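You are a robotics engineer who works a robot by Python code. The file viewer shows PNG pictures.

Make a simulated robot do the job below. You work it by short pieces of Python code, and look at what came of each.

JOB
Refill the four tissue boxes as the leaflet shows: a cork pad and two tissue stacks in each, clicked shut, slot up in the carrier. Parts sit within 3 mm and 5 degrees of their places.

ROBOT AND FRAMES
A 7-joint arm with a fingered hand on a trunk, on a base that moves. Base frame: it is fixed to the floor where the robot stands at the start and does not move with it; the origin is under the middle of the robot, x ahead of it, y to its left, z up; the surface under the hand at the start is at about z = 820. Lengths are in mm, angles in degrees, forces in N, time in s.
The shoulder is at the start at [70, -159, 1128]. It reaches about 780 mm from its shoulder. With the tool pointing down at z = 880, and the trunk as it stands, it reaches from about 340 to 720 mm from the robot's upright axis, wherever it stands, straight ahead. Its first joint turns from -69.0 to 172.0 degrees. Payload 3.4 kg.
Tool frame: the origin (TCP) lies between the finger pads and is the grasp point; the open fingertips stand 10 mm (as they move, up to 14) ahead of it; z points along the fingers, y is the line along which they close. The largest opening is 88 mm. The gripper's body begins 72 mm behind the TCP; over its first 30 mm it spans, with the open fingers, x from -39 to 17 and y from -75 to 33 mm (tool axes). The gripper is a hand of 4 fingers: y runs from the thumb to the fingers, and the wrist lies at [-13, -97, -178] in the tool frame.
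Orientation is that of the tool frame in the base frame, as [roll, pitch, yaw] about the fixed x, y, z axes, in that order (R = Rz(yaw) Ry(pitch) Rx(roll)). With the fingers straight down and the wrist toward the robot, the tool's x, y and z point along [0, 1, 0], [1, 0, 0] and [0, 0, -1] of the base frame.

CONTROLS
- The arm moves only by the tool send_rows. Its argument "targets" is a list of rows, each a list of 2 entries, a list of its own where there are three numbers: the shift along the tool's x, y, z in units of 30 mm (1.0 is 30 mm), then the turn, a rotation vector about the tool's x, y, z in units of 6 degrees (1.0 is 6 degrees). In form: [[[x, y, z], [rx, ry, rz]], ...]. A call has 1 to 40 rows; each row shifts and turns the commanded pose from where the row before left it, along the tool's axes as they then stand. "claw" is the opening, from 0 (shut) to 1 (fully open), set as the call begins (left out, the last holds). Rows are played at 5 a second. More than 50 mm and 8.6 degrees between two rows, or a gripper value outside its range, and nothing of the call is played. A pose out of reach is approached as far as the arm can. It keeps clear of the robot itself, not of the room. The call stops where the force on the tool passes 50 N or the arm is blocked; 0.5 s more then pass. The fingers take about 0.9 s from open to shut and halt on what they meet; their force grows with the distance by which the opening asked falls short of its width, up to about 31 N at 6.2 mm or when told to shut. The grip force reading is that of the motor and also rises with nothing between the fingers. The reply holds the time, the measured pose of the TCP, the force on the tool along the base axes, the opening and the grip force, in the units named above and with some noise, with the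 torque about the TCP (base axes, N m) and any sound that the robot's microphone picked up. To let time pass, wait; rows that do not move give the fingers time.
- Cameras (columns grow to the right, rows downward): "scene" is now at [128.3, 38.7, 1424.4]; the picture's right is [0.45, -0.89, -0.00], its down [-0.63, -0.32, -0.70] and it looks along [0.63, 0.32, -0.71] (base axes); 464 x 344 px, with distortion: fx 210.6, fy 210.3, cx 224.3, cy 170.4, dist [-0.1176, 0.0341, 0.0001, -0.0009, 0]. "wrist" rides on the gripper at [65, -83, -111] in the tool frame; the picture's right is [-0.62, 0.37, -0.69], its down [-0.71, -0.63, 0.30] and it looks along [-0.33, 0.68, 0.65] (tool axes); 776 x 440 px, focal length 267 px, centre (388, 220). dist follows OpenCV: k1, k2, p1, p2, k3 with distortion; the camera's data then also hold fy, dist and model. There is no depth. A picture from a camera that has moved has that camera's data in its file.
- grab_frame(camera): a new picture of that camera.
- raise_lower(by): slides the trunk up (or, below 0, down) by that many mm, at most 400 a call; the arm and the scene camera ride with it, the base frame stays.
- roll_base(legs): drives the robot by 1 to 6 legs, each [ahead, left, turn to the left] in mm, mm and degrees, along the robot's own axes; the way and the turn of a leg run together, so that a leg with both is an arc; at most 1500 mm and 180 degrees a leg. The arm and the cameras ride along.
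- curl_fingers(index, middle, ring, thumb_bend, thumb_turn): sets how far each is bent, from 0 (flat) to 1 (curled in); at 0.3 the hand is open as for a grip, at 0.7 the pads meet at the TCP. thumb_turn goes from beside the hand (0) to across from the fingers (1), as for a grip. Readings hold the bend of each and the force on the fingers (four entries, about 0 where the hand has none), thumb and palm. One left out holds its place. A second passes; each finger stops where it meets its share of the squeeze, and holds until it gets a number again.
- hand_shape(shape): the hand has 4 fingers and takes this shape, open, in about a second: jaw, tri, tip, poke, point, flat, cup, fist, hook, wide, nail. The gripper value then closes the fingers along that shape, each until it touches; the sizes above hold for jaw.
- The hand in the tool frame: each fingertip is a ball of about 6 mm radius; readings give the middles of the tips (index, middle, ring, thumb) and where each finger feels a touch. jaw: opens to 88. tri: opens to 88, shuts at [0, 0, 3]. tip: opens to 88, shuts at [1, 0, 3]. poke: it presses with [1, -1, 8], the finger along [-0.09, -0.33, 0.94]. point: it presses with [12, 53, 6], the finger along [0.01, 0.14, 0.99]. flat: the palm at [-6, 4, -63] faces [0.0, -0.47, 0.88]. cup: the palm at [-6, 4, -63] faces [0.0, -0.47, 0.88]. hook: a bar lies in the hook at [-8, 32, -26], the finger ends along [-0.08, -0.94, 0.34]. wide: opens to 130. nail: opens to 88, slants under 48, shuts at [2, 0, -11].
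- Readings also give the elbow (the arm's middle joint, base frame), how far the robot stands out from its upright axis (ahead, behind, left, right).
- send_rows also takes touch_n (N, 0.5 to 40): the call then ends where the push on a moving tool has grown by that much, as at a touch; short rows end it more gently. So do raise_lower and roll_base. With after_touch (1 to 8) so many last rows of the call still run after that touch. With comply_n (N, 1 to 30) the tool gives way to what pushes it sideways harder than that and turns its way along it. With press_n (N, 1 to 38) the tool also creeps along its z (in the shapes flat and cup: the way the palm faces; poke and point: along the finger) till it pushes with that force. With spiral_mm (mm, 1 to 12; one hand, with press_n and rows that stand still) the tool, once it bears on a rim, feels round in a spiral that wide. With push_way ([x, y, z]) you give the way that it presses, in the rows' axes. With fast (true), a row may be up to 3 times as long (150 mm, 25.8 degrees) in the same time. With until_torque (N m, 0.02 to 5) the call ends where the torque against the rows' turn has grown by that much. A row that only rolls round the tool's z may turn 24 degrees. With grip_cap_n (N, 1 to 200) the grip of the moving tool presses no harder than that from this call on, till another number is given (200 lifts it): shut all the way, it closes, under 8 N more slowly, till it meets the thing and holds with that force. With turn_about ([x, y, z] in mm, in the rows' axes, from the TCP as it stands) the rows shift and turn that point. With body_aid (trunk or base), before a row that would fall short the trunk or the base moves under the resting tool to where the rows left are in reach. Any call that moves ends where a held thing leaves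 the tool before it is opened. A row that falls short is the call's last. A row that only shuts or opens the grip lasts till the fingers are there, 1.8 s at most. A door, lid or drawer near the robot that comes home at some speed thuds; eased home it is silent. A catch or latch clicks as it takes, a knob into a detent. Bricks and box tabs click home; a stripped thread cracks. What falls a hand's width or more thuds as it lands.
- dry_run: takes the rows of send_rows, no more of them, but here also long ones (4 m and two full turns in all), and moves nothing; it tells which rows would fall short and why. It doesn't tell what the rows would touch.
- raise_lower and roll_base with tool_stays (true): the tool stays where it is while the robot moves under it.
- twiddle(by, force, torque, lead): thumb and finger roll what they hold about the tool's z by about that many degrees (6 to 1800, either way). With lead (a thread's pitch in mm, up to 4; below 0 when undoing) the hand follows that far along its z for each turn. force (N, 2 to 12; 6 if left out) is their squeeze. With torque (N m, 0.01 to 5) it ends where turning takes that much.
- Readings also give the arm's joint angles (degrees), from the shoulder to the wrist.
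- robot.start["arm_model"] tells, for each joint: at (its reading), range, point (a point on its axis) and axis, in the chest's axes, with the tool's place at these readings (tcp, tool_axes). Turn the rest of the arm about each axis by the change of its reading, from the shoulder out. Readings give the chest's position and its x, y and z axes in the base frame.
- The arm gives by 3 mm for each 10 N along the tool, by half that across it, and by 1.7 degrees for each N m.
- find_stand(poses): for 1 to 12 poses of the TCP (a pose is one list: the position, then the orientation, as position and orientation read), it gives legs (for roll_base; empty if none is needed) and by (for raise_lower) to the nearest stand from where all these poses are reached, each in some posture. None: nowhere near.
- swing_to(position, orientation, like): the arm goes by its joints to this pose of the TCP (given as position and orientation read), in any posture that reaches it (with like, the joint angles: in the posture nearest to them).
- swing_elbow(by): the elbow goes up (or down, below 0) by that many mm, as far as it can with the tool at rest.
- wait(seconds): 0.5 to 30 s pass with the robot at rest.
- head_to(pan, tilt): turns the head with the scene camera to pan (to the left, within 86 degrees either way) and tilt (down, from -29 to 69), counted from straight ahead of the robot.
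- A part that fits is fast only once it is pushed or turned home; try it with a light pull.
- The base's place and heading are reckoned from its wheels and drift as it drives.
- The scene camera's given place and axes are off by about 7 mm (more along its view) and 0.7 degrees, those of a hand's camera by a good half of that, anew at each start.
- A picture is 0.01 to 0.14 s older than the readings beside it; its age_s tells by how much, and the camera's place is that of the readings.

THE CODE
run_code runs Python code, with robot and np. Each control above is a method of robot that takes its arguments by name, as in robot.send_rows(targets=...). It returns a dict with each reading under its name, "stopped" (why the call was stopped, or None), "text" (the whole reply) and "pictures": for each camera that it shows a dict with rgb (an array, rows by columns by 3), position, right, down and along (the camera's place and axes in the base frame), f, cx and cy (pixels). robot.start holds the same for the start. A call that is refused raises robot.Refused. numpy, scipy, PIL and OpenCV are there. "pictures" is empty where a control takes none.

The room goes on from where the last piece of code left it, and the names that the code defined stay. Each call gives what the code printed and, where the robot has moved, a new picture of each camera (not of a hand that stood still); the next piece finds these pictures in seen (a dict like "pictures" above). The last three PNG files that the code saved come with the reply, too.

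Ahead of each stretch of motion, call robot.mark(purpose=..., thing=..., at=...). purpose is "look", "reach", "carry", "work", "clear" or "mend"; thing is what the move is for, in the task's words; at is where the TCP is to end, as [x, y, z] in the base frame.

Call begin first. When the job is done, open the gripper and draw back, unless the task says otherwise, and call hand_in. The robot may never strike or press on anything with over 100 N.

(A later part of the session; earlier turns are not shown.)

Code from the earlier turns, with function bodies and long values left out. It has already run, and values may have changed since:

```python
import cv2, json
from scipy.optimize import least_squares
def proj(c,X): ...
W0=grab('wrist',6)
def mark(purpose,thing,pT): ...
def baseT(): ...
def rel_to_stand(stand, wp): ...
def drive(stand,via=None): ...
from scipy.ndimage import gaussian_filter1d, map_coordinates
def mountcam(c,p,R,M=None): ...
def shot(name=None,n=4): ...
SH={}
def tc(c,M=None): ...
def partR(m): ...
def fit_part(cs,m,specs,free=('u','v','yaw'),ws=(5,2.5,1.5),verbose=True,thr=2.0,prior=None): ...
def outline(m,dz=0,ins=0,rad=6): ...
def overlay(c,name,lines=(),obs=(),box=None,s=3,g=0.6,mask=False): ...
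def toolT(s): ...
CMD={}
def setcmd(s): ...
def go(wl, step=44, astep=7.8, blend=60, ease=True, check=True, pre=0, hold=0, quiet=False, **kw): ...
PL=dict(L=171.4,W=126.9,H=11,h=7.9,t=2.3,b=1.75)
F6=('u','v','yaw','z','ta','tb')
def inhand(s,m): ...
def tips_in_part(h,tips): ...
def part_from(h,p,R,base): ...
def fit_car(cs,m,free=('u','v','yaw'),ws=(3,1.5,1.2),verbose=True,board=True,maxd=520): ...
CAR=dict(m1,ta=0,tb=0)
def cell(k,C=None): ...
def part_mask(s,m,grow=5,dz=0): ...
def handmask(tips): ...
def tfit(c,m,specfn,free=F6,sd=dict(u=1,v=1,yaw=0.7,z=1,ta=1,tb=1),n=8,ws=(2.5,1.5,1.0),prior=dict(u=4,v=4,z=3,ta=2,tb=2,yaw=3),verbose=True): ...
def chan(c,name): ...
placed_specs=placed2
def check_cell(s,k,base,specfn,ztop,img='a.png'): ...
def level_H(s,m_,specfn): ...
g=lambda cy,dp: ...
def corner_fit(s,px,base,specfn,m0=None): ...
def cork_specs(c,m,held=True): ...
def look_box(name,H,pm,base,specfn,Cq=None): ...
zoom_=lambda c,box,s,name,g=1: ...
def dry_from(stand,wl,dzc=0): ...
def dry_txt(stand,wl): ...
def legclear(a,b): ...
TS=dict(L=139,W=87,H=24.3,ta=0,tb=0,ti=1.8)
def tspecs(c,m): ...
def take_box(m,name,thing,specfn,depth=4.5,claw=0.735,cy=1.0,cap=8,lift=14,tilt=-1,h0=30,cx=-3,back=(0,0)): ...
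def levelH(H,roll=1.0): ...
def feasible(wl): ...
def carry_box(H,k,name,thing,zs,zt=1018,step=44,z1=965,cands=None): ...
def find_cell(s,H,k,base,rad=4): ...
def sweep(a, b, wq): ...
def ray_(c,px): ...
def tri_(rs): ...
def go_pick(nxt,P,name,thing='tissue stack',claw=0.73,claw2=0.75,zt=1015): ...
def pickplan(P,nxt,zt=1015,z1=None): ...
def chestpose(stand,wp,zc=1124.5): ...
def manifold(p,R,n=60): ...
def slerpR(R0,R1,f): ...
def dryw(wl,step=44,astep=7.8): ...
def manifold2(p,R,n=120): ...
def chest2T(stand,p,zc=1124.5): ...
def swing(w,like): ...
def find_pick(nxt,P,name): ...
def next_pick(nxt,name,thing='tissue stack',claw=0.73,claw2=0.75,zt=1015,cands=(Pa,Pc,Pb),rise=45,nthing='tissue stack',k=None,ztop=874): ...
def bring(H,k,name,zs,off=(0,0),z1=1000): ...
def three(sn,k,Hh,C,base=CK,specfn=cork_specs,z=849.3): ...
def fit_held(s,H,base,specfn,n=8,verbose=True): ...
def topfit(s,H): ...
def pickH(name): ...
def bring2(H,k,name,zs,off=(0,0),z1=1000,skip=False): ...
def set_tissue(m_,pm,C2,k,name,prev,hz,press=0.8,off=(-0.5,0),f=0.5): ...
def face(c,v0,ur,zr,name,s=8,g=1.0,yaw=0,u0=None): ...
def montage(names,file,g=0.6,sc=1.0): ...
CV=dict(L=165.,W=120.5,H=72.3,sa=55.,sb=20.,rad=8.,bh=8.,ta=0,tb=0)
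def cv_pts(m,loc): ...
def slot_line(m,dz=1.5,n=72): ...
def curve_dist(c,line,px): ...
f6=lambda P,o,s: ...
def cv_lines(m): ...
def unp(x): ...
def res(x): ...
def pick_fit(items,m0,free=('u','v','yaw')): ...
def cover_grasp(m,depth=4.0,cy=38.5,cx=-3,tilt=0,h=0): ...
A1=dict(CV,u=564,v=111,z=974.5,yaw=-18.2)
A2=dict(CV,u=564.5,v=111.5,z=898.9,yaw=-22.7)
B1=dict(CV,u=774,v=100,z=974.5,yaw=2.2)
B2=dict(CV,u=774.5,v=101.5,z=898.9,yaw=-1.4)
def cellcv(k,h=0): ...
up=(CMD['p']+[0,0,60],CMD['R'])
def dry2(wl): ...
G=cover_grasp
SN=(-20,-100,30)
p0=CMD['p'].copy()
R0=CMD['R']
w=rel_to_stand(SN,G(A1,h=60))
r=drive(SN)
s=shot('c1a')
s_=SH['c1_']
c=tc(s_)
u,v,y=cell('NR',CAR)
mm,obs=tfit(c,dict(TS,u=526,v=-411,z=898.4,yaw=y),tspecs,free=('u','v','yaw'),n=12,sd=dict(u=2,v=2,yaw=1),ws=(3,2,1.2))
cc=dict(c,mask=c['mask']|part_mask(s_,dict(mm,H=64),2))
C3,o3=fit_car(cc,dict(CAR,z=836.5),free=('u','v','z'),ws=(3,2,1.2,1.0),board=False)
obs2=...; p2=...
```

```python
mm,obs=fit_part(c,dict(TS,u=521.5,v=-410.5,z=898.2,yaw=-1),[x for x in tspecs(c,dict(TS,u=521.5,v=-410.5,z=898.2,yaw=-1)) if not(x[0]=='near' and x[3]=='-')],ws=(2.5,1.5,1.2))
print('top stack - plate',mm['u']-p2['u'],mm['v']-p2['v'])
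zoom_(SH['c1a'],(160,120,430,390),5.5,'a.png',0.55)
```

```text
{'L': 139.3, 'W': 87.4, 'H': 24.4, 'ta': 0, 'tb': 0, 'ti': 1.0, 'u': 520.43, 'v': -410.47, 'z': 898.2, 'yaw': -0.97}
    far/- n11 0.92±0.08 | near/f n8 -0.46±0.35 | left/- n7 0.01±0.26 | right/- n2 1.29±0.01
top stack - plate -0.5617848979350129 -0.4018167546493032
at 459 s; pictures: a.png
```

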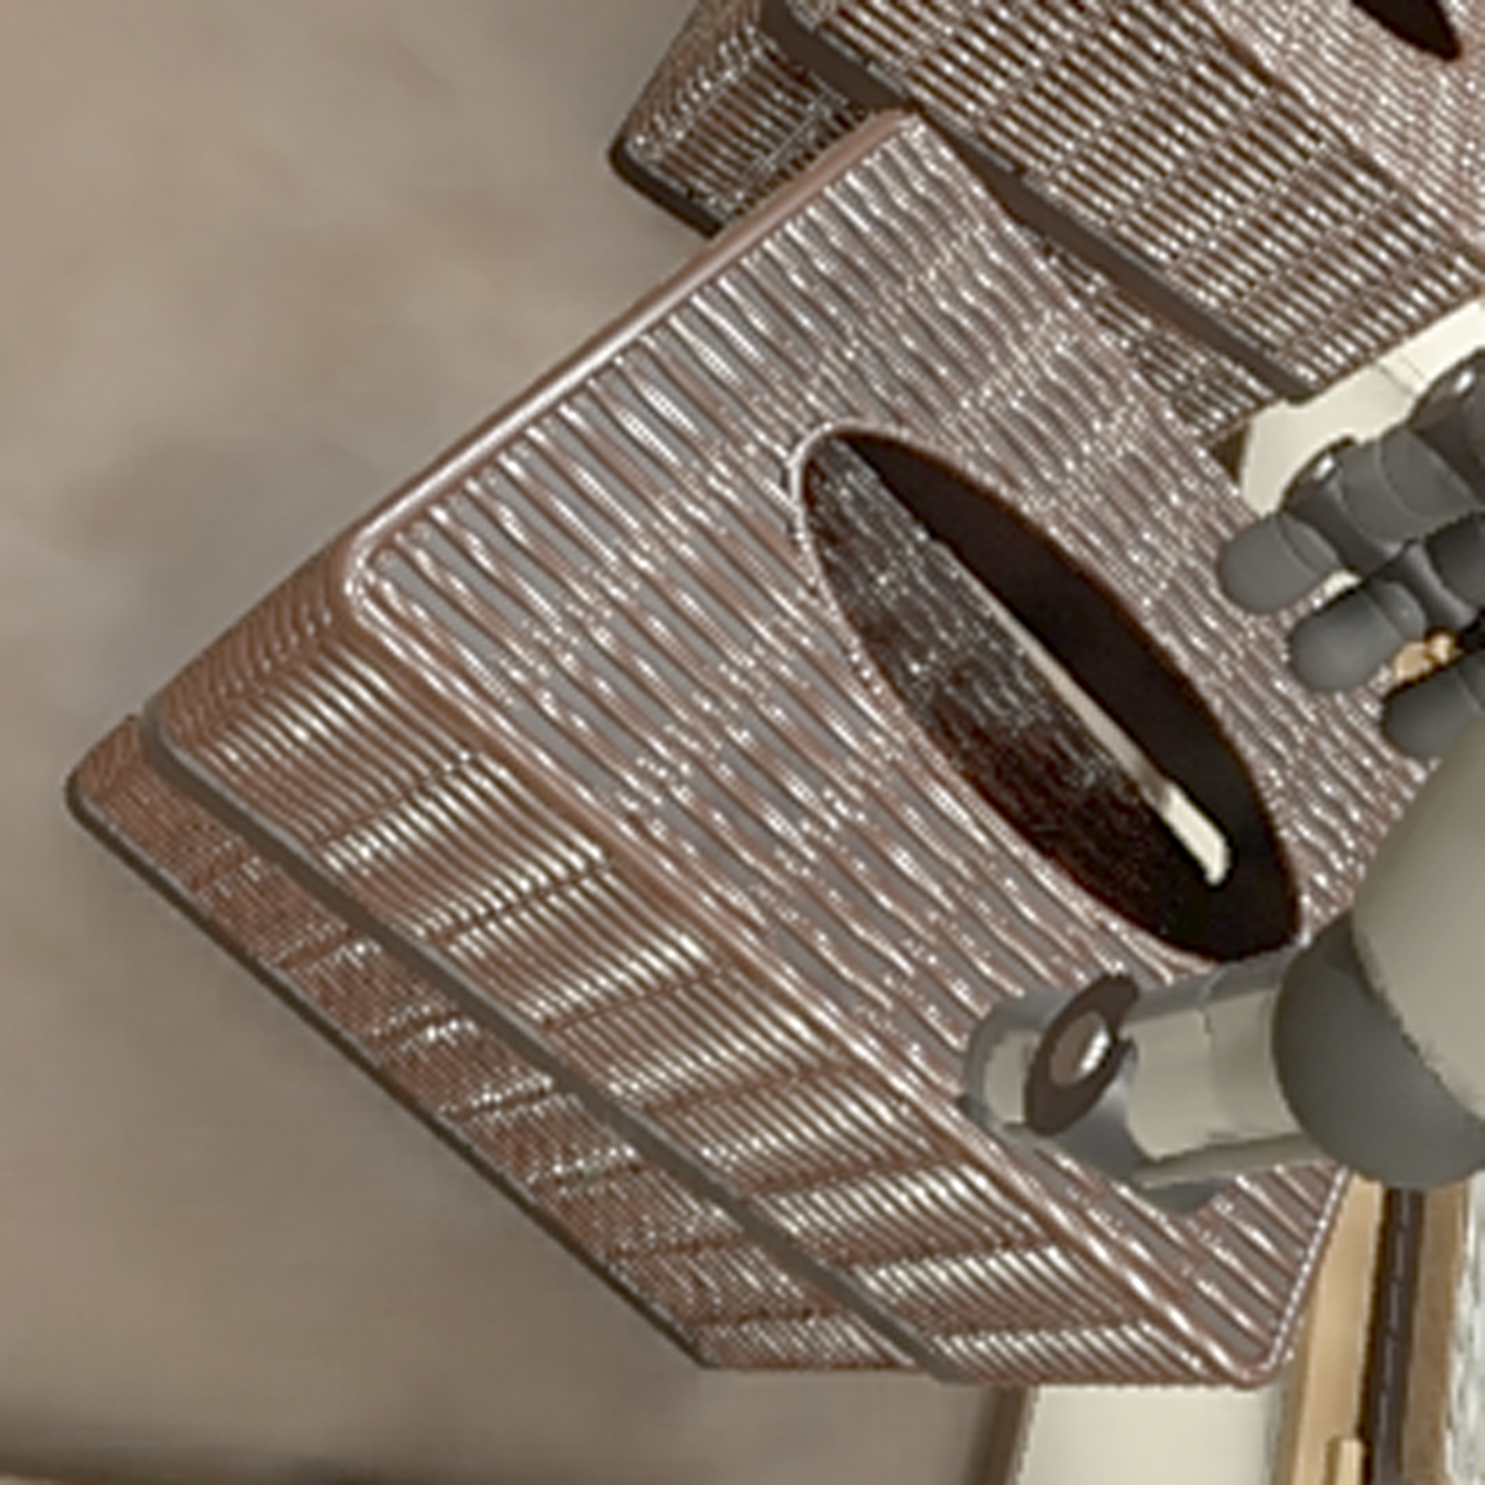

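```python
CV.update(rt=2.0,rs=1.7,rad=7.,radb=9.)
def rrect(W,L,rad,step=7.):
    P=[];N=[];S=[]
    for sx,sy,a0,side in((1,1,0,'left'),(-1,1,90,'near'),(-1,-1,180,'right'),(1,-1,270,'far')):
        cx_,cy_=sx*(W/2-rad),sy*(L/2-rad)
        for a in np.radians(a0+np.array([15,45,75.])): P.append([cx_+rad*np.cos(a),cy_+rad*np.sin(a)]);N.append([np.cos(a),np.sin(a)]);S.append('c'+side)
        a=np.radians(a0+90);n=np.array([np.cos(a),np.sin(a)]).round();t=np.array([-n[1],n[0]]);ln=(W if side in('left','right') else L)-2*rad
        k=14 if side in('left','right') else 20
        for i in range(k): P.append(np.array([cx_,cy_])+rad*n+t*ln*(i+0.5)/k);N.append(n);S.append(side)
    return np.array(P),np.array(N),S
def cfeats(c,m):
    # all model edge points in the table frame: name, point, outward direction, tangent, visible
    R=partR(m);o=np.array([m['u'],m['v'],m['z']]);cam=R.T@(c['position']-o);out=[]
    def tube(p,n,r):
        t=np.array([-n[1],n[0],0.]);d=p-cam;k=np.cross(t,d);k/=np.linalg.norm(k)
        if k[:2]@n[:2]<0: k=-k
        return p+r*k,k,t
    P,N,S=rrect(m['W']-2*m['rt'],m['L']-2*m['rt'],m['rad']-m['rt']);Pb,Nb,_=rrect(m['Wb'],m['Lb'],m['radb'])
    for p,n,s_,pb in zip(P,N,S,Pb):
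        p3=np.r_[p,-m['rt']];q,k,t=tube(p3,np.r_[n,0],m['rt']);b3=np.r_[pb,-m['H']]
        sil=(b3-q)@k<-0.3
        out.append(('top'+s_,q,k,t,sil))
        kb=np.cross(t,b3-cam);kb/=np.linalg.norm(kb);kb*=np.sign(kb[:2]@n)
        out.append(('bot'+s_,b3,kb,t,(cam[:2]-pb)@n>0 or (q-b3)@kb<-0.3))
    for a in np.linspace(0,2*np.pi,48,endpoint=False):
        n=np.array([np.cos(a)/m['sb'],np.sin(a)/m['sa']]);n/=np.linalg.norm(n)
        p3=np.r_[np.array([m['sb']*np.cos(a),m['sa']*np.sin(a)])+m['rs']*n,-m['rs']];q,k,t=tube(p3,np.r_[-n,0],m['rs'])
        out.append(('slot',q,k,t,True))
    return [x[0] for x in out],np.array([x[1] for x in out])@R.T+o,np.array([x[2] for x in out])@R.T,np.array([x[3] for x in out])@R.T,np.array([x[4] for x in out])
def cedges(c,m,rules,w,thr=1.5):
    nm,P,K,T,vis=cfeats(c,m);out=[];imgs={}
    for i in np.where(vis)[0]:
        if nm[i] not in rules or (P[i]-c['position'])@c['along']<20: continue
        ch,sg=rules[nm[i]]
        if ch not in imgs: imgs[ch]=chan(c,ch) if ch!='G' else c['rgb'].astype(float).mean(2)**0.5*16
        q=proj(c,[P[i],P[i]+K[i],P[i]+T[i]]);t=q[2]-q[0];tl=np.linalg.norm(t);t/=tl;n=np.array([-t[1],t[0]]);n*=np.sign(n@(q[1]-q[0]))
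        hl=(1.0 if nm[i][3]=='c' else 1.5 if nm[i]=='slot' else 3.5)*tl
        offs=np.arange(-w-2.5,w+2.51,0.2);ss=np.linspace(-hl,hl,9);U=(q[0]+ss[:,None,None]*t+offs[None,:,None]*n).reshape(-1,2)
        if U.min()<1 or U[:,0].max()>774 or U[:,1].max()>438 or c['mask'][U[:,1].round().astype(int),U[:,0].round().astype(int)].any(): continue
        pr=map_coordinates(imgs[ch],[U[:,1],U[:,0]],order=1).reshape(9,-1).mean(0);g=gaussian_filter1d(pr,3.5,order=1)/0.2;g=abs(g) if sg==0 else g*sg
        pk=[j for j in range(1,len(g)-1) if g[j]>=g[j-1] and g[j]>g[j+1] and abs(offs[j])<=w and g[j]>thr]
        if not pk: continue
        j=max(pk,key=lambda j:g[j]*(1-0.4*(offs[j]/w)**2));o=offs[j]+0.1*(g[j-1]-g[j+1])/(g[j-1]-2*g[j]+g[j+1])
        out.append((i,q[0]+o*n))
    return out
def cres(c,m,ed):
    nm,P,K,T,vis=cfeats(c,m);I=[e[0] for e in ed];px=np.array([e[1] for e in ed])
    q=proj(c,P[I]);t=proj(c,P[I]+T[I])-q;t/=np.linalg.norm(t,axis=1)[:,None];n=np.c_[-t[:,1],t[:,0]];n*=np.sign((n*(proj(c,P[I]+K[I])-q)).sum(1))[:,None]
    return ((px-q)*n).sum(1),[nm[i] for i in I]
def cfit(c,m,rules,free=('u','v','yaw','z'),ws=(4,2.5,1.5),prior=None,verbose=True):
    m0=dict(m);m=dict(m);pr=dict(u=8,v=8,z=4,yaw=4,ta=4,tb=4);pr.update(prior or {})
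    for w in ws:
        ed=cedges(c,m,rules,w)
        f=lambda x:np.r_[cres(c,dict(m,**dict(zip(free,x))),ed)[0],[(x[i]-m0[k])/pr.get(k,5)*0.4 for i,k in enumerate(free)]]
        so=least_squares(f,[m[k] for k in free],loss='soft_l1' if w>2 else 'cauchy',f_scale=0.4);m.update(zip(free,map(float,so.x)))
    if verbose: creport(c,m,ed,free)
    return m,ed
def creport(c,m,ed,free=()):
    r_,nm=cres(c,m,ed);nm=np.array(nm);print({k:round(m[k],2) for k in free},'inl',int((abs(r_)<0.5).sum()))
    print('   ',' | '.join('%s n%d %.2f±%.2f'%(k,(nm==k).sum(),np.median(r_[nm==k]),np.std(r_[nm==k])) for k in dict.fromkeys(nm)))
def cshow(c,m,ed,file,s=5,g=0.55,extra=(),box=None):
    nm,P,K,T,vis=cfeats(c,m);overlay(c,file,[P[vis]]+list(extra),[(c,0,np.array([e[1] for e in ed]))],s=s,g=g,box=box)
RUL={'slot':('G',-1),'topleft':('G',1),'botleft':('G',1),'topright':('G',1),'topfar':('G',1),'botnear':('G',1),'botcnear':('G',1),'botcright':('G',1),'topcright':('G',1)}
def handmask2(s):
    m=handmask(s['r']['fingertips']);d_=mountcam(W0,np.zeros(3),np.eye(3));t=proj(d_,s['r']['fingertips'])
    cv2.line(m,tuple(np.int32(t[3]+[12,-5])),(400,320),1,50);return m
s=SH['c1a'];s['mask']=handmask2(s);c=tc(s)
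m,ed=cfit(c,dict(CV,**{k:A1[k] for k in('u','v','z','yaw')}),{k:v for k,v in RUL.items() if k!='topfar'})
cshow(c,m,ed,'a.png')
```

```text
{'u': 562.08, 'v': 110.96, 'yaw': -18.57, 'z': 976.66} inl 35
    topleft n8 -0.88±0.07 | botcnear n3 0.08±0.15 | botnear n19 0.01±0.30 | botcright n1 0.73±0.00 | topcright n1 -0.61±0.00 | topright n2 -0.57±0.42 | slot n31 -0.60±0.45
at 459 s; pictures: a.png
```

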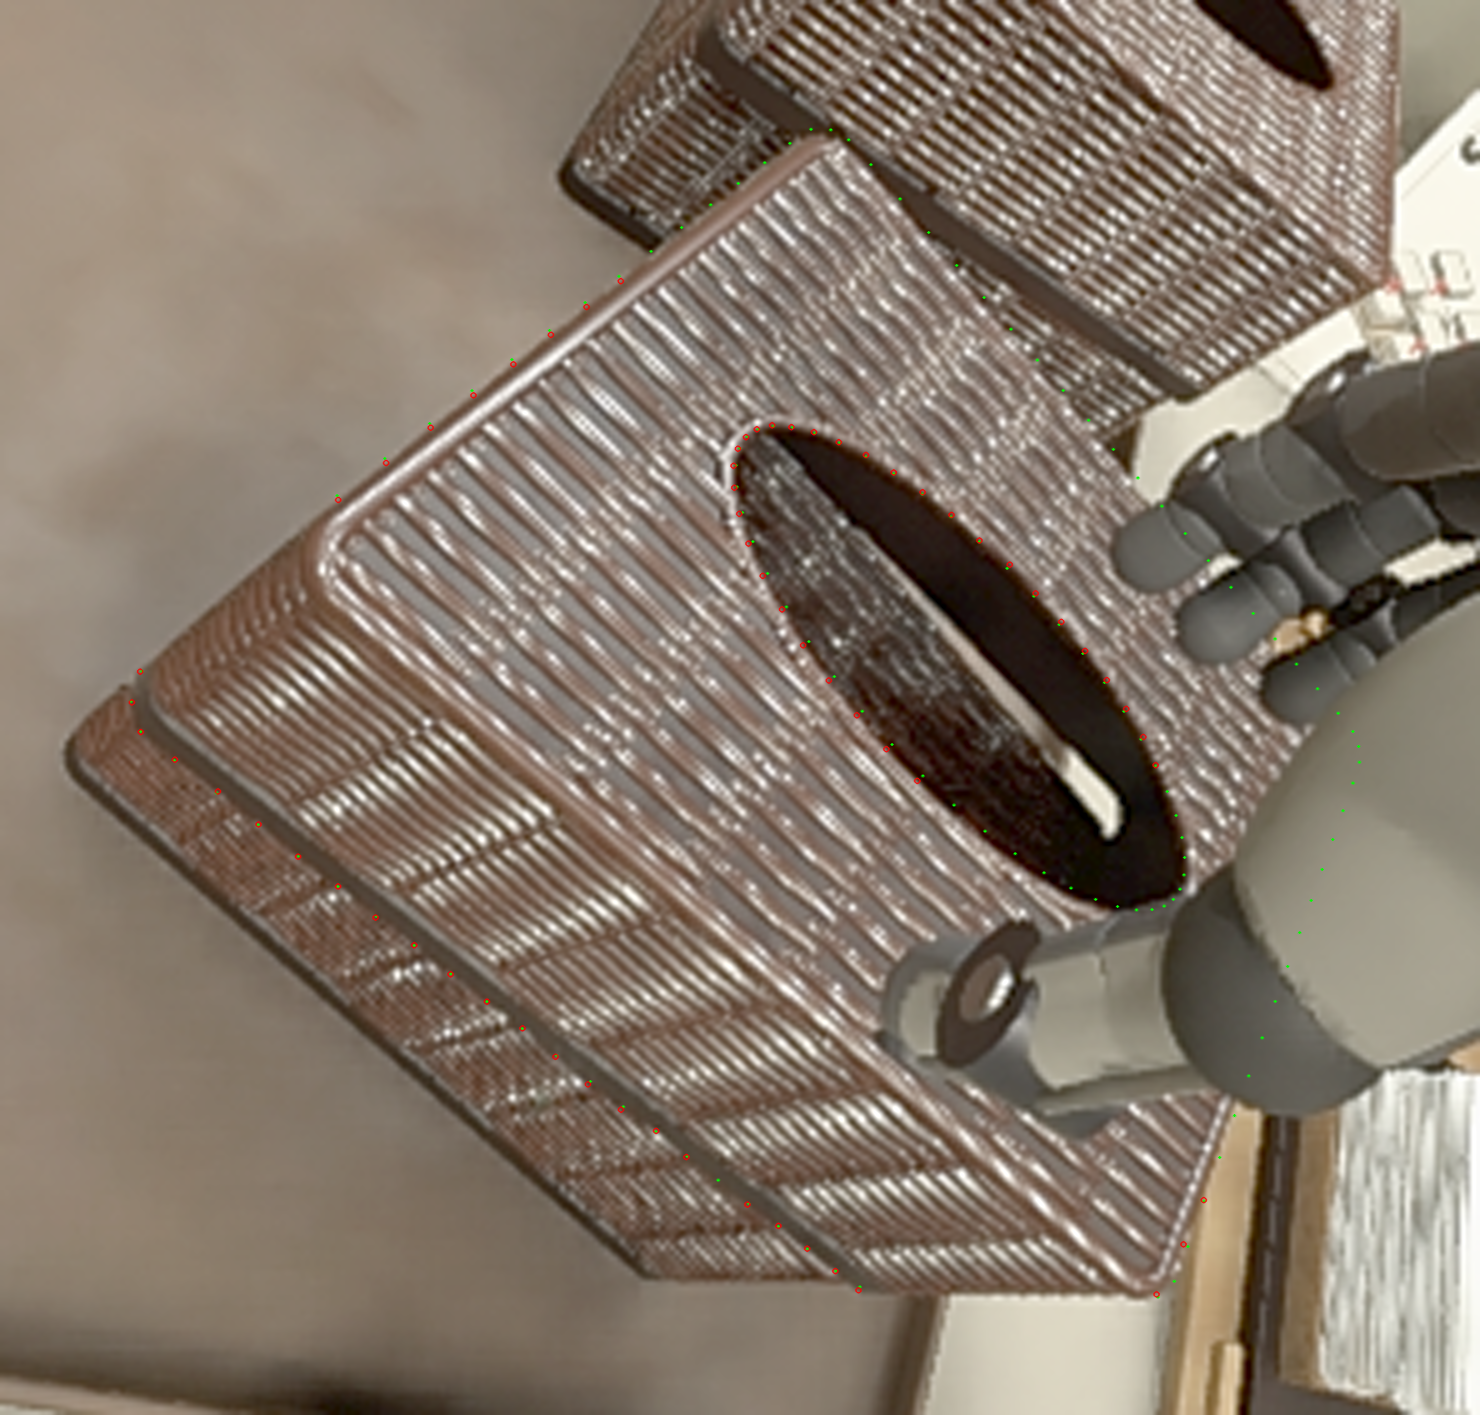

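```python
mA=dict(m,z=975.8)
g=lambda h:cover_grasp(mA,depth=3.3,cy=38.8,cx=-3,h=h)
mark('reach','cover',g(0)[0])
r=go([g(32),g(16)],step=24,blend=8)
r=go([g(0)],step=5,hold=1,touch_n=3)
s=shot('c1b');s['mask']=handmask2(s);c=tc(s);setcmd(s)
m2,ed=cfit(c,m,{k:v for k,v in RUL.items() if k!='topfar'});print(tips_in_part(inhand(s,m2),r['fingertips']))
cshow(c,m2,ed,'a.png',s=4)
```

```text
t 461.1 TCP [525.15 124.98 987.5 ] yaw -18.6 tilt [-0.16  0.16] F [-0.6, 0.5, -0.8] T [0.03, 0.01, -0.03] gap 54.1 grip 0.0 stop None
  bend [0.46, 0.46, 0.46, 0.45, 1.0] ff [0.0, 0.0, 0.1, 0.0, 0.0, 0.0] tips [[5.1, 31.2, 3.6], [-9.3, 31.7, 4.3], [-22.8, 32.2, -0.3], [-0.1, -33.2, 3.0]]
   ["joints allow a turn about the tool's z of: [60.0, -160.0]"]
t 462.7 TCP [525.04 125.32 971.3 ] yaw -18.6 tilt [ 0.13 -0.25] F [-0.6, 0.5, -0.1] T [0.04, 0.05, 0.0] gap 54.1 grip 0.0 stop None
  bend [0.46, 0.46, 0.46, 0.45, 1.0] ff [0.0, 0.0, 0.0, 0.0, 0.1, 0.1] tips [[5.1, 31.2, 3.6], [-9.3, 31.7, 4.3], [-22.8, 32.2, -0.3], [-0.1, -33.2, 3.0]]
   ["joints allow a turn about the tool's z of: [60.0, -170.0]"]
{'u': 561.5, 'v': 111.66, 'yaw': -18.36, 'z': 975.2} inl 23
    topleft n7 -0.00±0.79 | botcnear n3 -0.05±0.35 | botnear n20 -0.03±0.48 | botcright n1 0.54±0.00 | topcright n1 0.54±0.00 | topright n1 -0.15±0.00 | slot n18 -1.09±0.79
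[[ -7.72   7.25  -6.23]
 [ -7.25  -7.15  -6.91]
 [ -6.78 -20.64  -2.28]
 [-72.13   2.18  -5.71]]
at 463 s; pictures: scene, wrist, a.png
```

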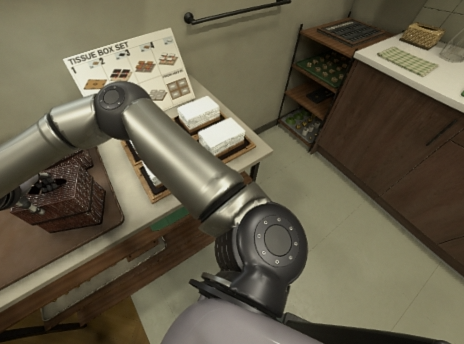

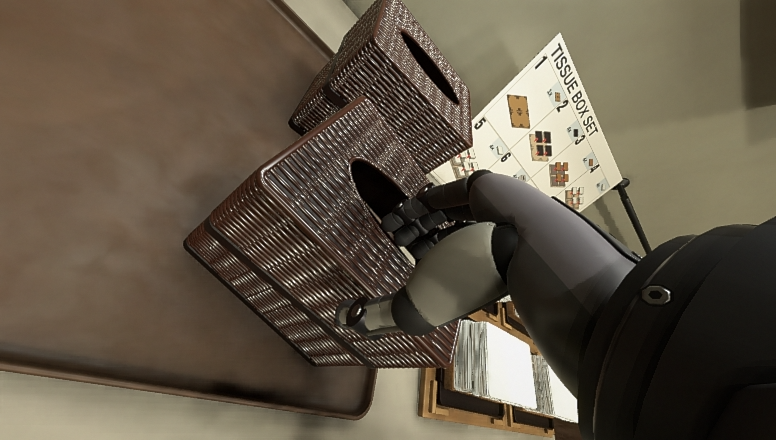

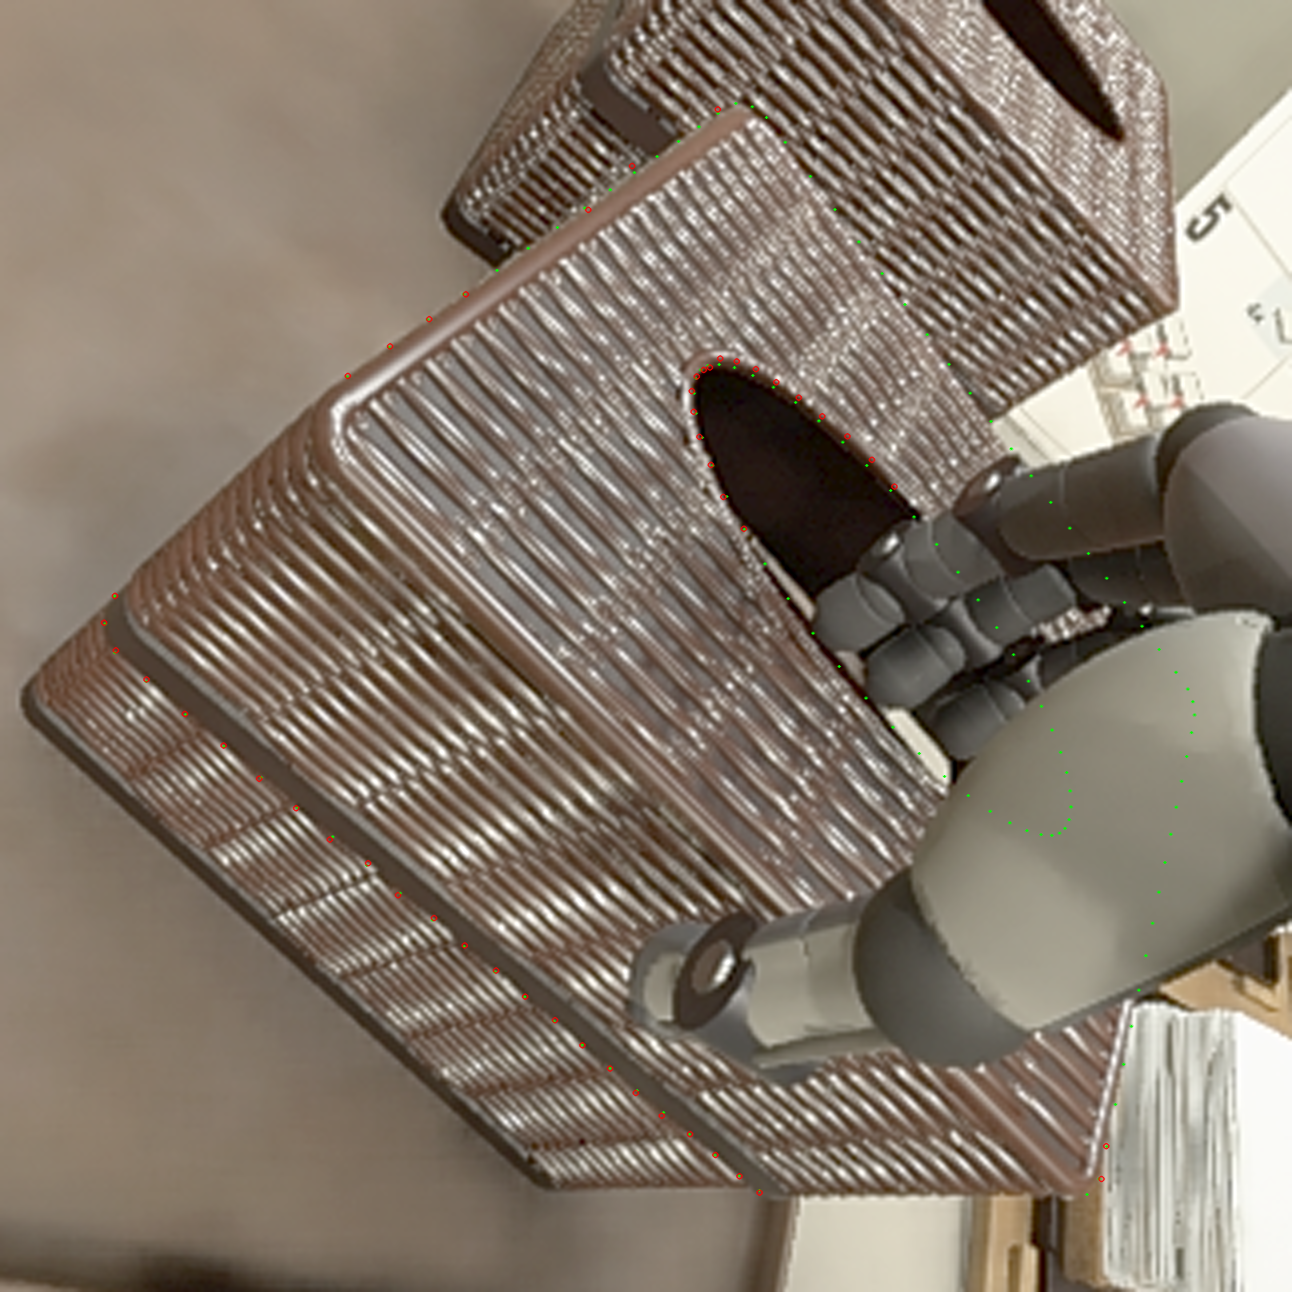

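```python
r=go([],hold=3,claw=0.0,grip_cap_n=10)
s=shot('c1b2');s['mask']=handmask2(s);c=tc(s);setcmd(s)
m3,ed=cfit(c,m2,{k:v for k,v in RUL.items() if k!='topfar'});print(tips_in_part(inhand(s,m3),r['fingertips']));print(tips_in_part(inhand(s,m3),r['touch']) if all(isinstance(t,list) for t in r['touch']) else r['touch'])
```

```text
t 464.8 TCP [524.99 125.13 970.9 ] yaw -18.6 tilt [ 0.13 -0.25] F [-0.1, -0.2, -1.0] T [0.0, 0.02, 0.0] gap 27.7 grip 10.1 stop None
  bend [0.6, 0.63, 0.57, 0.54, 1.0] ff [4.5, 0.3, 0.5, 0.0, 6.1, 0.0] tips [[4.7, 17.2, 3.2], [-10.1, 14.6, 2.3], [-23.0, 20.7, -0.1], [-0.7, -20.3, 2.2]]
   ['mean force: [-0.07, -0.02, 0.05]', 'touch: [[6.5, 20.3, -7.9], -, [-25.6, 22.4, -9.3], [0.0, -15.7, 0.2]]', "joints allow a turn about the tool's z of: [60.0, -170.0]"]
{'u': 562.45, 'v': 110.85, 'yaw': -18.1, 'z': 973.03} inl 25
    topleft n13 0.15±0.43 | botcnear n2 -0.51±0.10 | botnear n18 -0.01±0.76 | botcright n1 0.08±0.00 | topright n1 0.01±0.00 | slot n10 0.31±0.91
[[-22.73   7.23  -4.15]
 [-25.42  -7.55  -3.22]
 [-19.41 -20.48  -0.79]
 [-60.26   2.07  -3.16]]
[[6.5, 20.3, -7.9], None, [-25.6, 22.4, -9.3], [0.0, -15.7, 0.2]]
at 465 s; pictures: scene, wrist
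```

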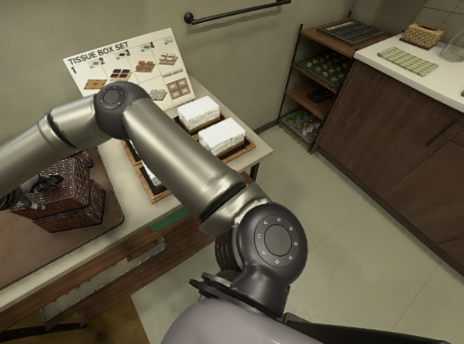

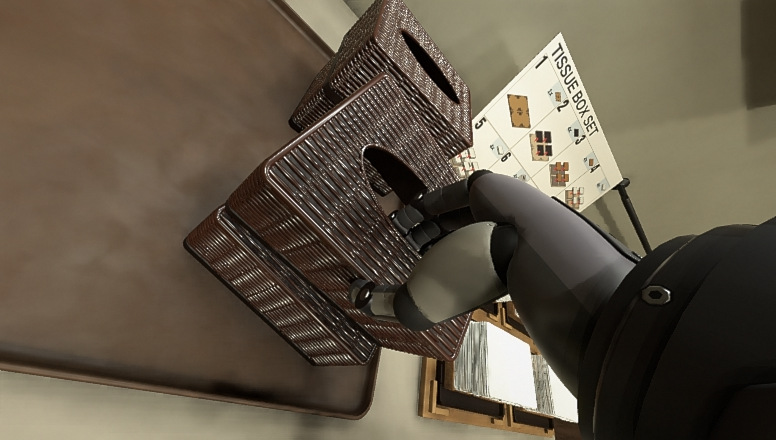

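```python
def cmulti(c,m,rules,free=F6,n=12,sd=dict(u=2,v=1.5,z=2,yaw=1,ta=1.5,tb=3),ws=(4,2.5,1.5),prior=None):
    rg=np.random.default_rng(0);best=None
    for i in range(n):
        mi=dict(m,**{k:m[k]+(rg.normal()*sd[k] if i else 0) for k in free})
        try: mm,ed=cfit(c,mi,rules,free,ws,prior,False)
        except Exception: continue
        q=np.exp(-0.5*(cres(c,mm,ed)[0]/0.6)**2).sum()
        if best is None or q>best[0]: best=(q,mm,ed)
    creport(c,best[1],best[2],free);return best[1],best[2]
zoom_(s,(190,50,490,380),4.5,'a.png',0.55)
```

```text
at 465 s; pictures: a.png
```

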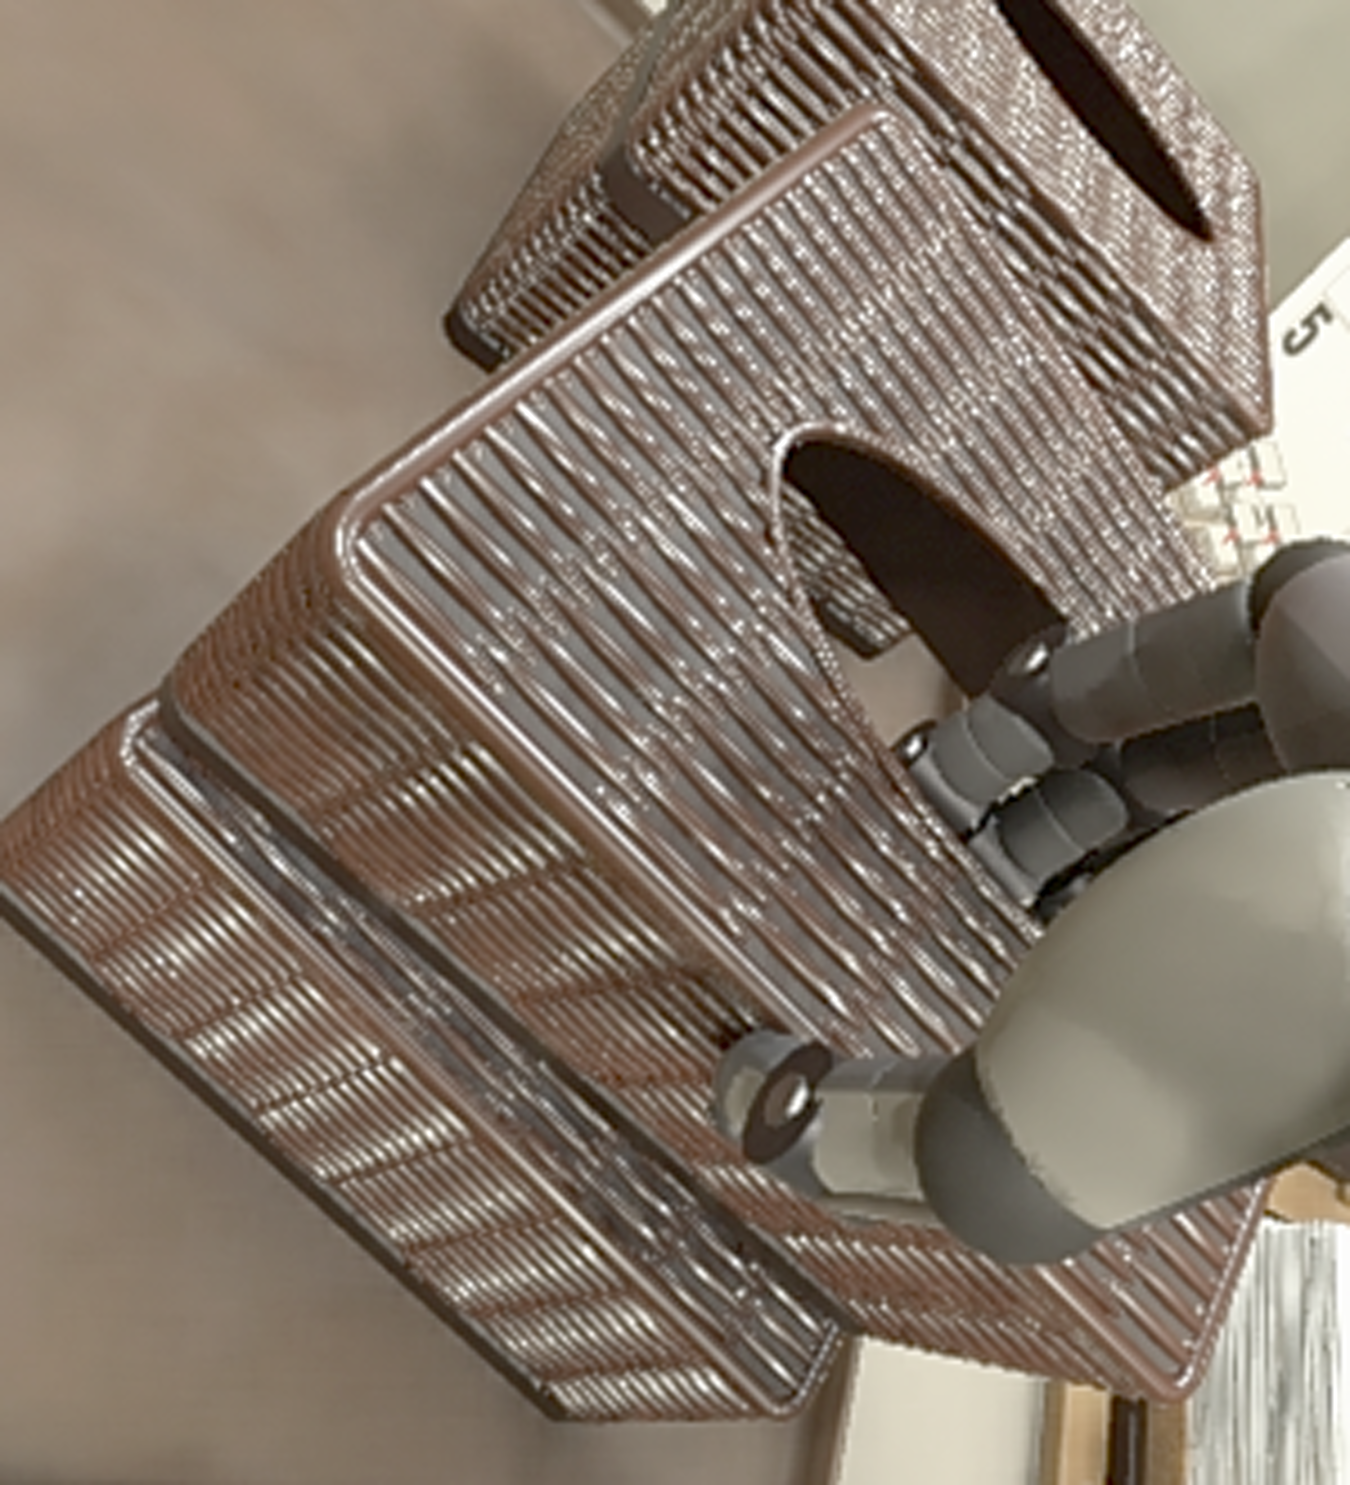

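```python
o=(190,50)
mt=pick_fit([(c,0,f6([(400,452),(600,310),(820,135),(960,185),(1100,400),(1190,550),(1255,1200),(1215,1330),(400,640),(700,950),(1100,1350)],o,4.5)),(c,1,f6([(180,745),(400,945),(620,1140),(820,1315)],o,4.5)),(c,2,f6([(783,470),(820,440),(930,490),(1040,595),(800,590),(880,740)],o,4.5))],dict(m2,tb=-12),free=F6)
RU2={k:v for k,v in RUL.items() if k!='topfar'}
mt,ed=cmulti(c,mt,RU2,n=6,sd=dict(u=0.7,v=0.5,z=1,yaw=0.4,ta=0.5,tb=0.7),ws=(2.5,1.5))
cshow(c,mt,ed,'a.png',s=4)
ca,cb=tc(SH['c1a']),tc(SH['c1b'])
RL={'botnear':('G',1),'botcnear':('G',1),'botcright':('G',1)}
la,eda=cfit(ca,dict(A2,**{k:CV[k] for k in CV}),RL,free=('u','v','yaw'));lb,edb=cfit(cb,la,RL,free=('u','v','yaw'))
lc,edc=cfit(c,la,dict(RL,topright=('G',1),topcright=('G',1)),free=('u','v','yaw'))
cshow(c,lc,edc,'b.png',s=4)
```

```text
{'u': 563.22, 'v': 111.21, 'yaw': -18.0, 'z': 986.54, 'ta': 1.16, 'tb': -10.43} rms 0.89
{'u': 565.34, 'v': 111.27, 'yaw': -18.01, 'z': 984.35, 'ta': 0.68, 'tb': -9.94} inl 40
    topleft n13 0.03±0.18 | botcnear n3 -0.28±0.89 | botnear n19 0.02±0.61 | botcright n1 0.11±0.00 | topcright n1 -0.20±0.00 | topright n1 -0.06±0.00 | slot n12 0.01±0.43
{'u': 562.71, 'v': 110.7, 'yaw': -22.81} inl 24
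    botcnear n3 0.01±0.13 | botnear n20 -0.01±0.02 | botcright n1 0.32±0.00
{'u': 562.09, 'v': 111.56, 'yaw': -22.64} inl 24
    botcnear n3 0.15±0.20 | botnear n20 -0.02±0.02 | botcright n1 0.30±0.00
{'u': 562.67, 'v': 112.69, 'yaw': -22.68} inl 25
    botcnear n2 -0.71±0.39 | botnear n20 0.01±0.04 | botcright n1 0.32±0.00 | topcright n1 -0.47±0.00 | topright n2 -0.04±0.04
at 465 s; pictures: a.png, b.png
```

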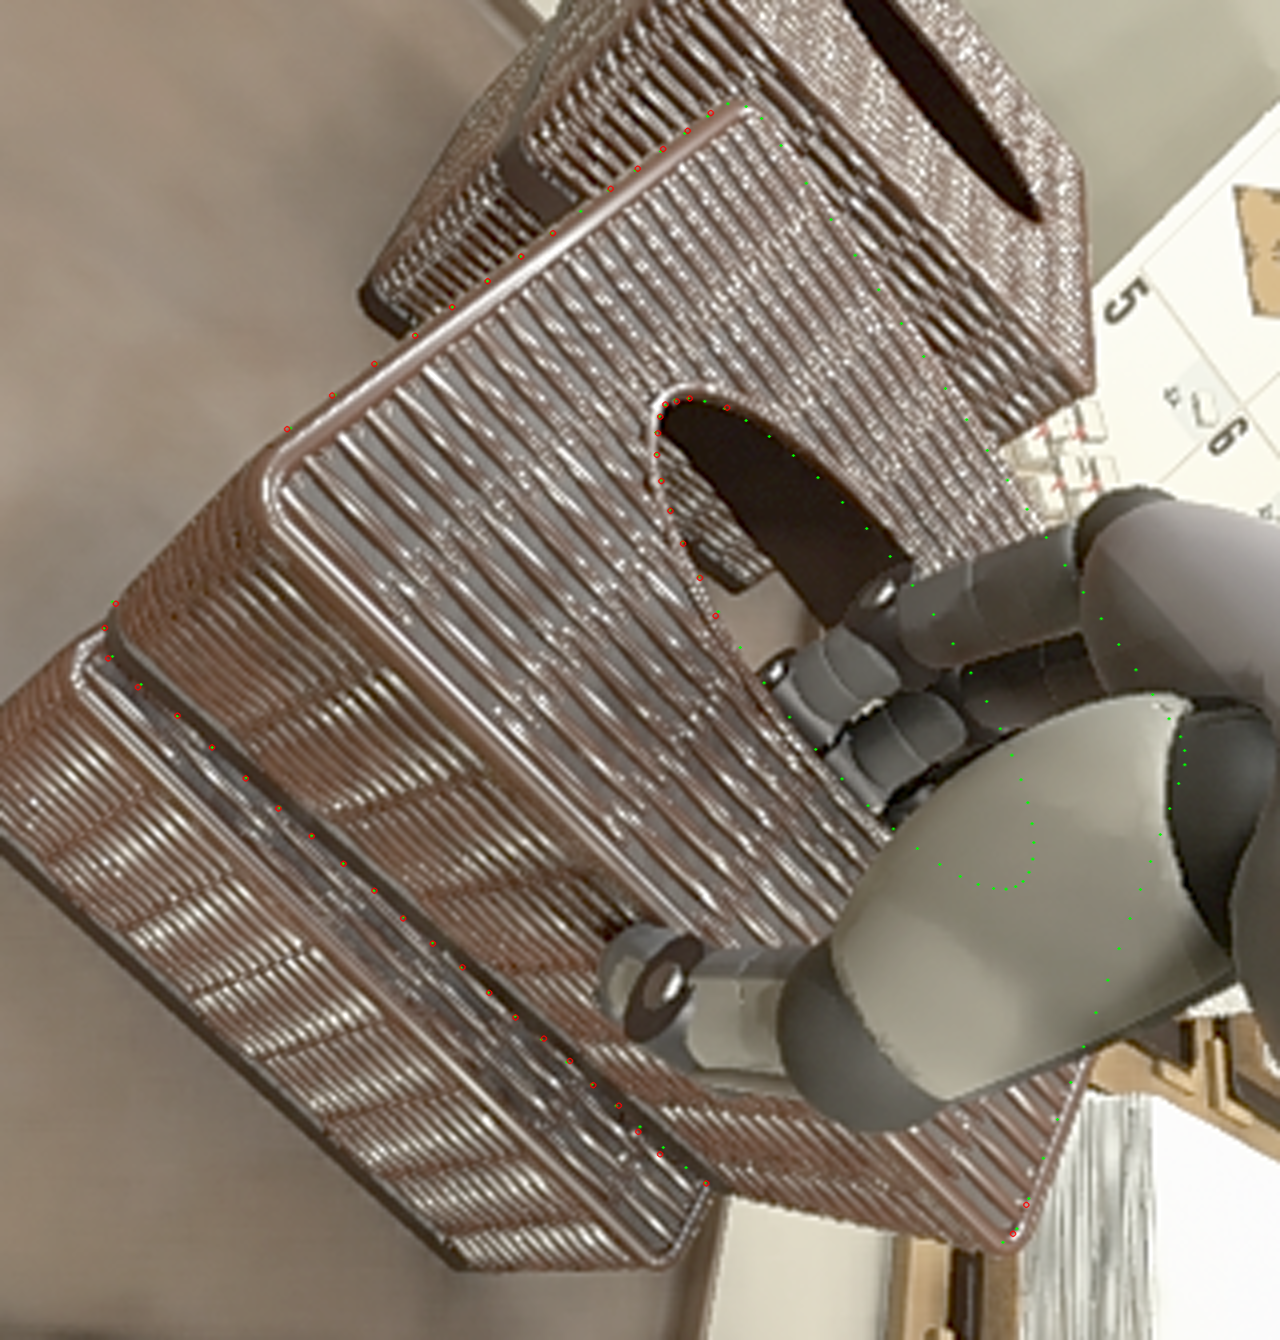

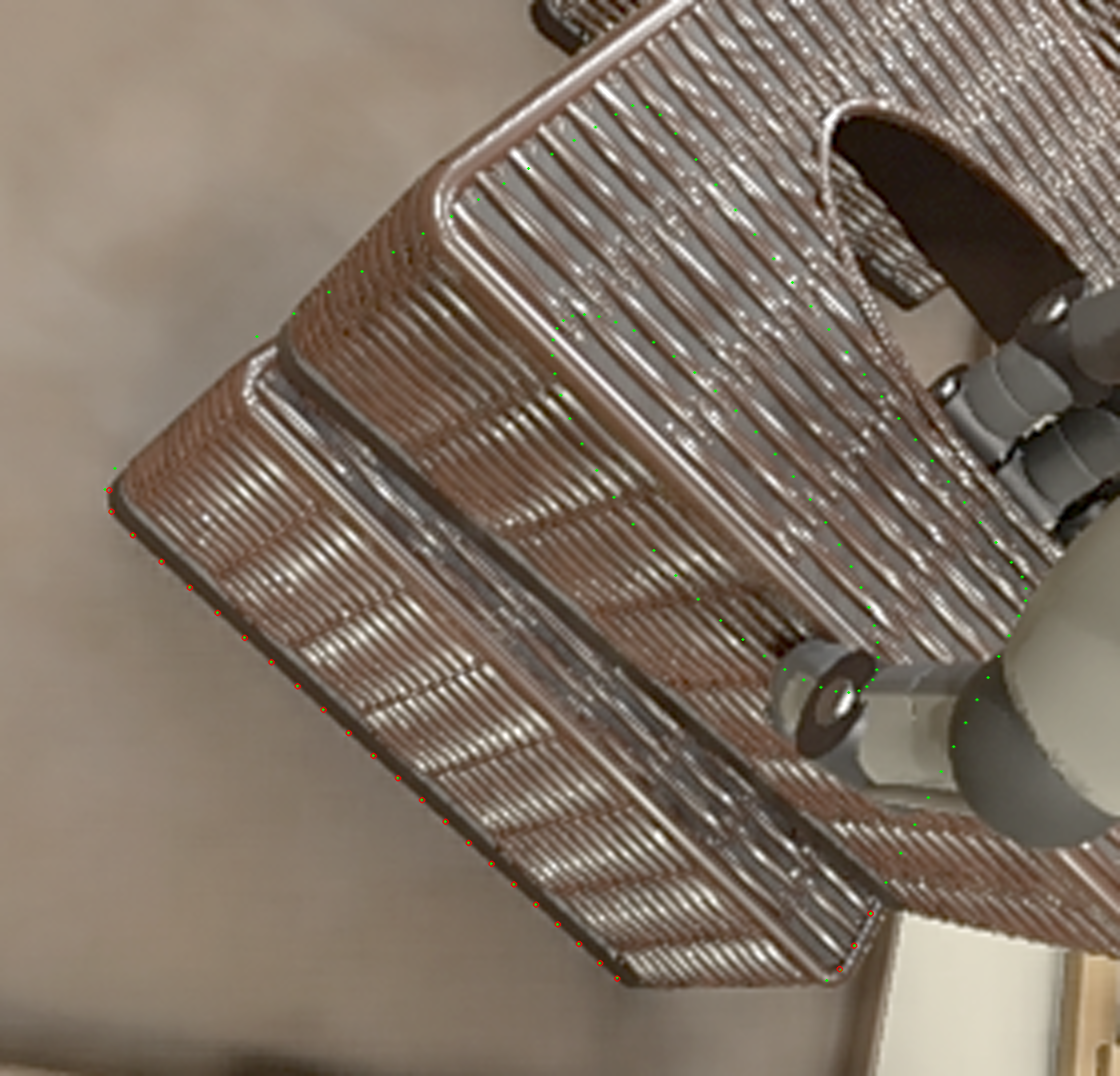

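```python
print(tips_in_part(inhand(s,mt),r['fingertips']),inhand(s,mt)[0])
mark('carry','cover',CMD['p']+[0,0,20])
r=go([(CMD['p']+[0,0,20],CMD['R'])],step=8,hold=3)
Hk=inhand(s,mt)
s=shot('c1c');s['mask']=handmask2(s);c=tc(s);setcmd(s)
m0=part_from(Hk,*toolT(s),CV)
mt2,ed=cmulti(c,m0,RU2,n=14,sd=dict(u=1,v=0.7,z=1.5,yaw=0.6,ta=1,tb=2),ws=(4,2.5,1.5))
print(tips_in_part(inhand(s,mt2),r['fingertips']),inhand(s,mt2)[0])
cshow(c,mt2,ed,'a.png',s=4)
```

```text
[[-27.64   5.81 -10.93]
 [-30.14  -8.95  -9.37]
 [-23.8  -21.87  -7.86]
 [-64.44   0.76  -3.41]] [ -1.11  42.59 -12.25]
t 466.4 TCP [525.23 124.13 992.6 ] yaw -18.6 tilt [ 0.13 -0.25] F [0.2, -0.6, -1.2] T [0.05, 0.0, -0.01] gap 23.8 grip 9.8 stop None
  bend [0.62, 0.66, 0.61, 0.57, 1.0] ff [5.5, 0.2, 0.8, 0.0, 7.5, 0.0] tips [[3.8, 16.1, 2.9], [-7.8, 12.3, 2.1], [-22.4, 17.1, -1.3], [-0.7, -20.3, 2.2]]
   ['mean force: [-0.03, -0.25, -1.22]', 'touch: [[5.1, 19.9, -8.2], -, [-24.8, 20.8, -10.4], [0.3, -15.9, 2.0]]', "joints allow a turn about the tool's z of: [60.0, -160.0]"]
{'u': 563.54, 'v': 110.68, 'yaw': -18.39, 'z': 1007.03, 'ta': -1.73, 'tb': -9.05} inl 28
    topleft n9 -0.06±0.11 | botcnear n3 -0.05±0.21 | botnear n14 0.13±0.84 | topcright n2 0.73±0.88 | topright n1 0.14±0.00 | slot n11 -0.30±0.43
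[[-27.04   5.93 -13.19]
 [-30.74  -5.69 -12.14]
 [-25.56 -20.39  -9.96]
 [-62.91   1.47  -6.91]] [ -1.57  40.75 -14.54]
at 466 s; pictures: scene, wrist, a.png
```

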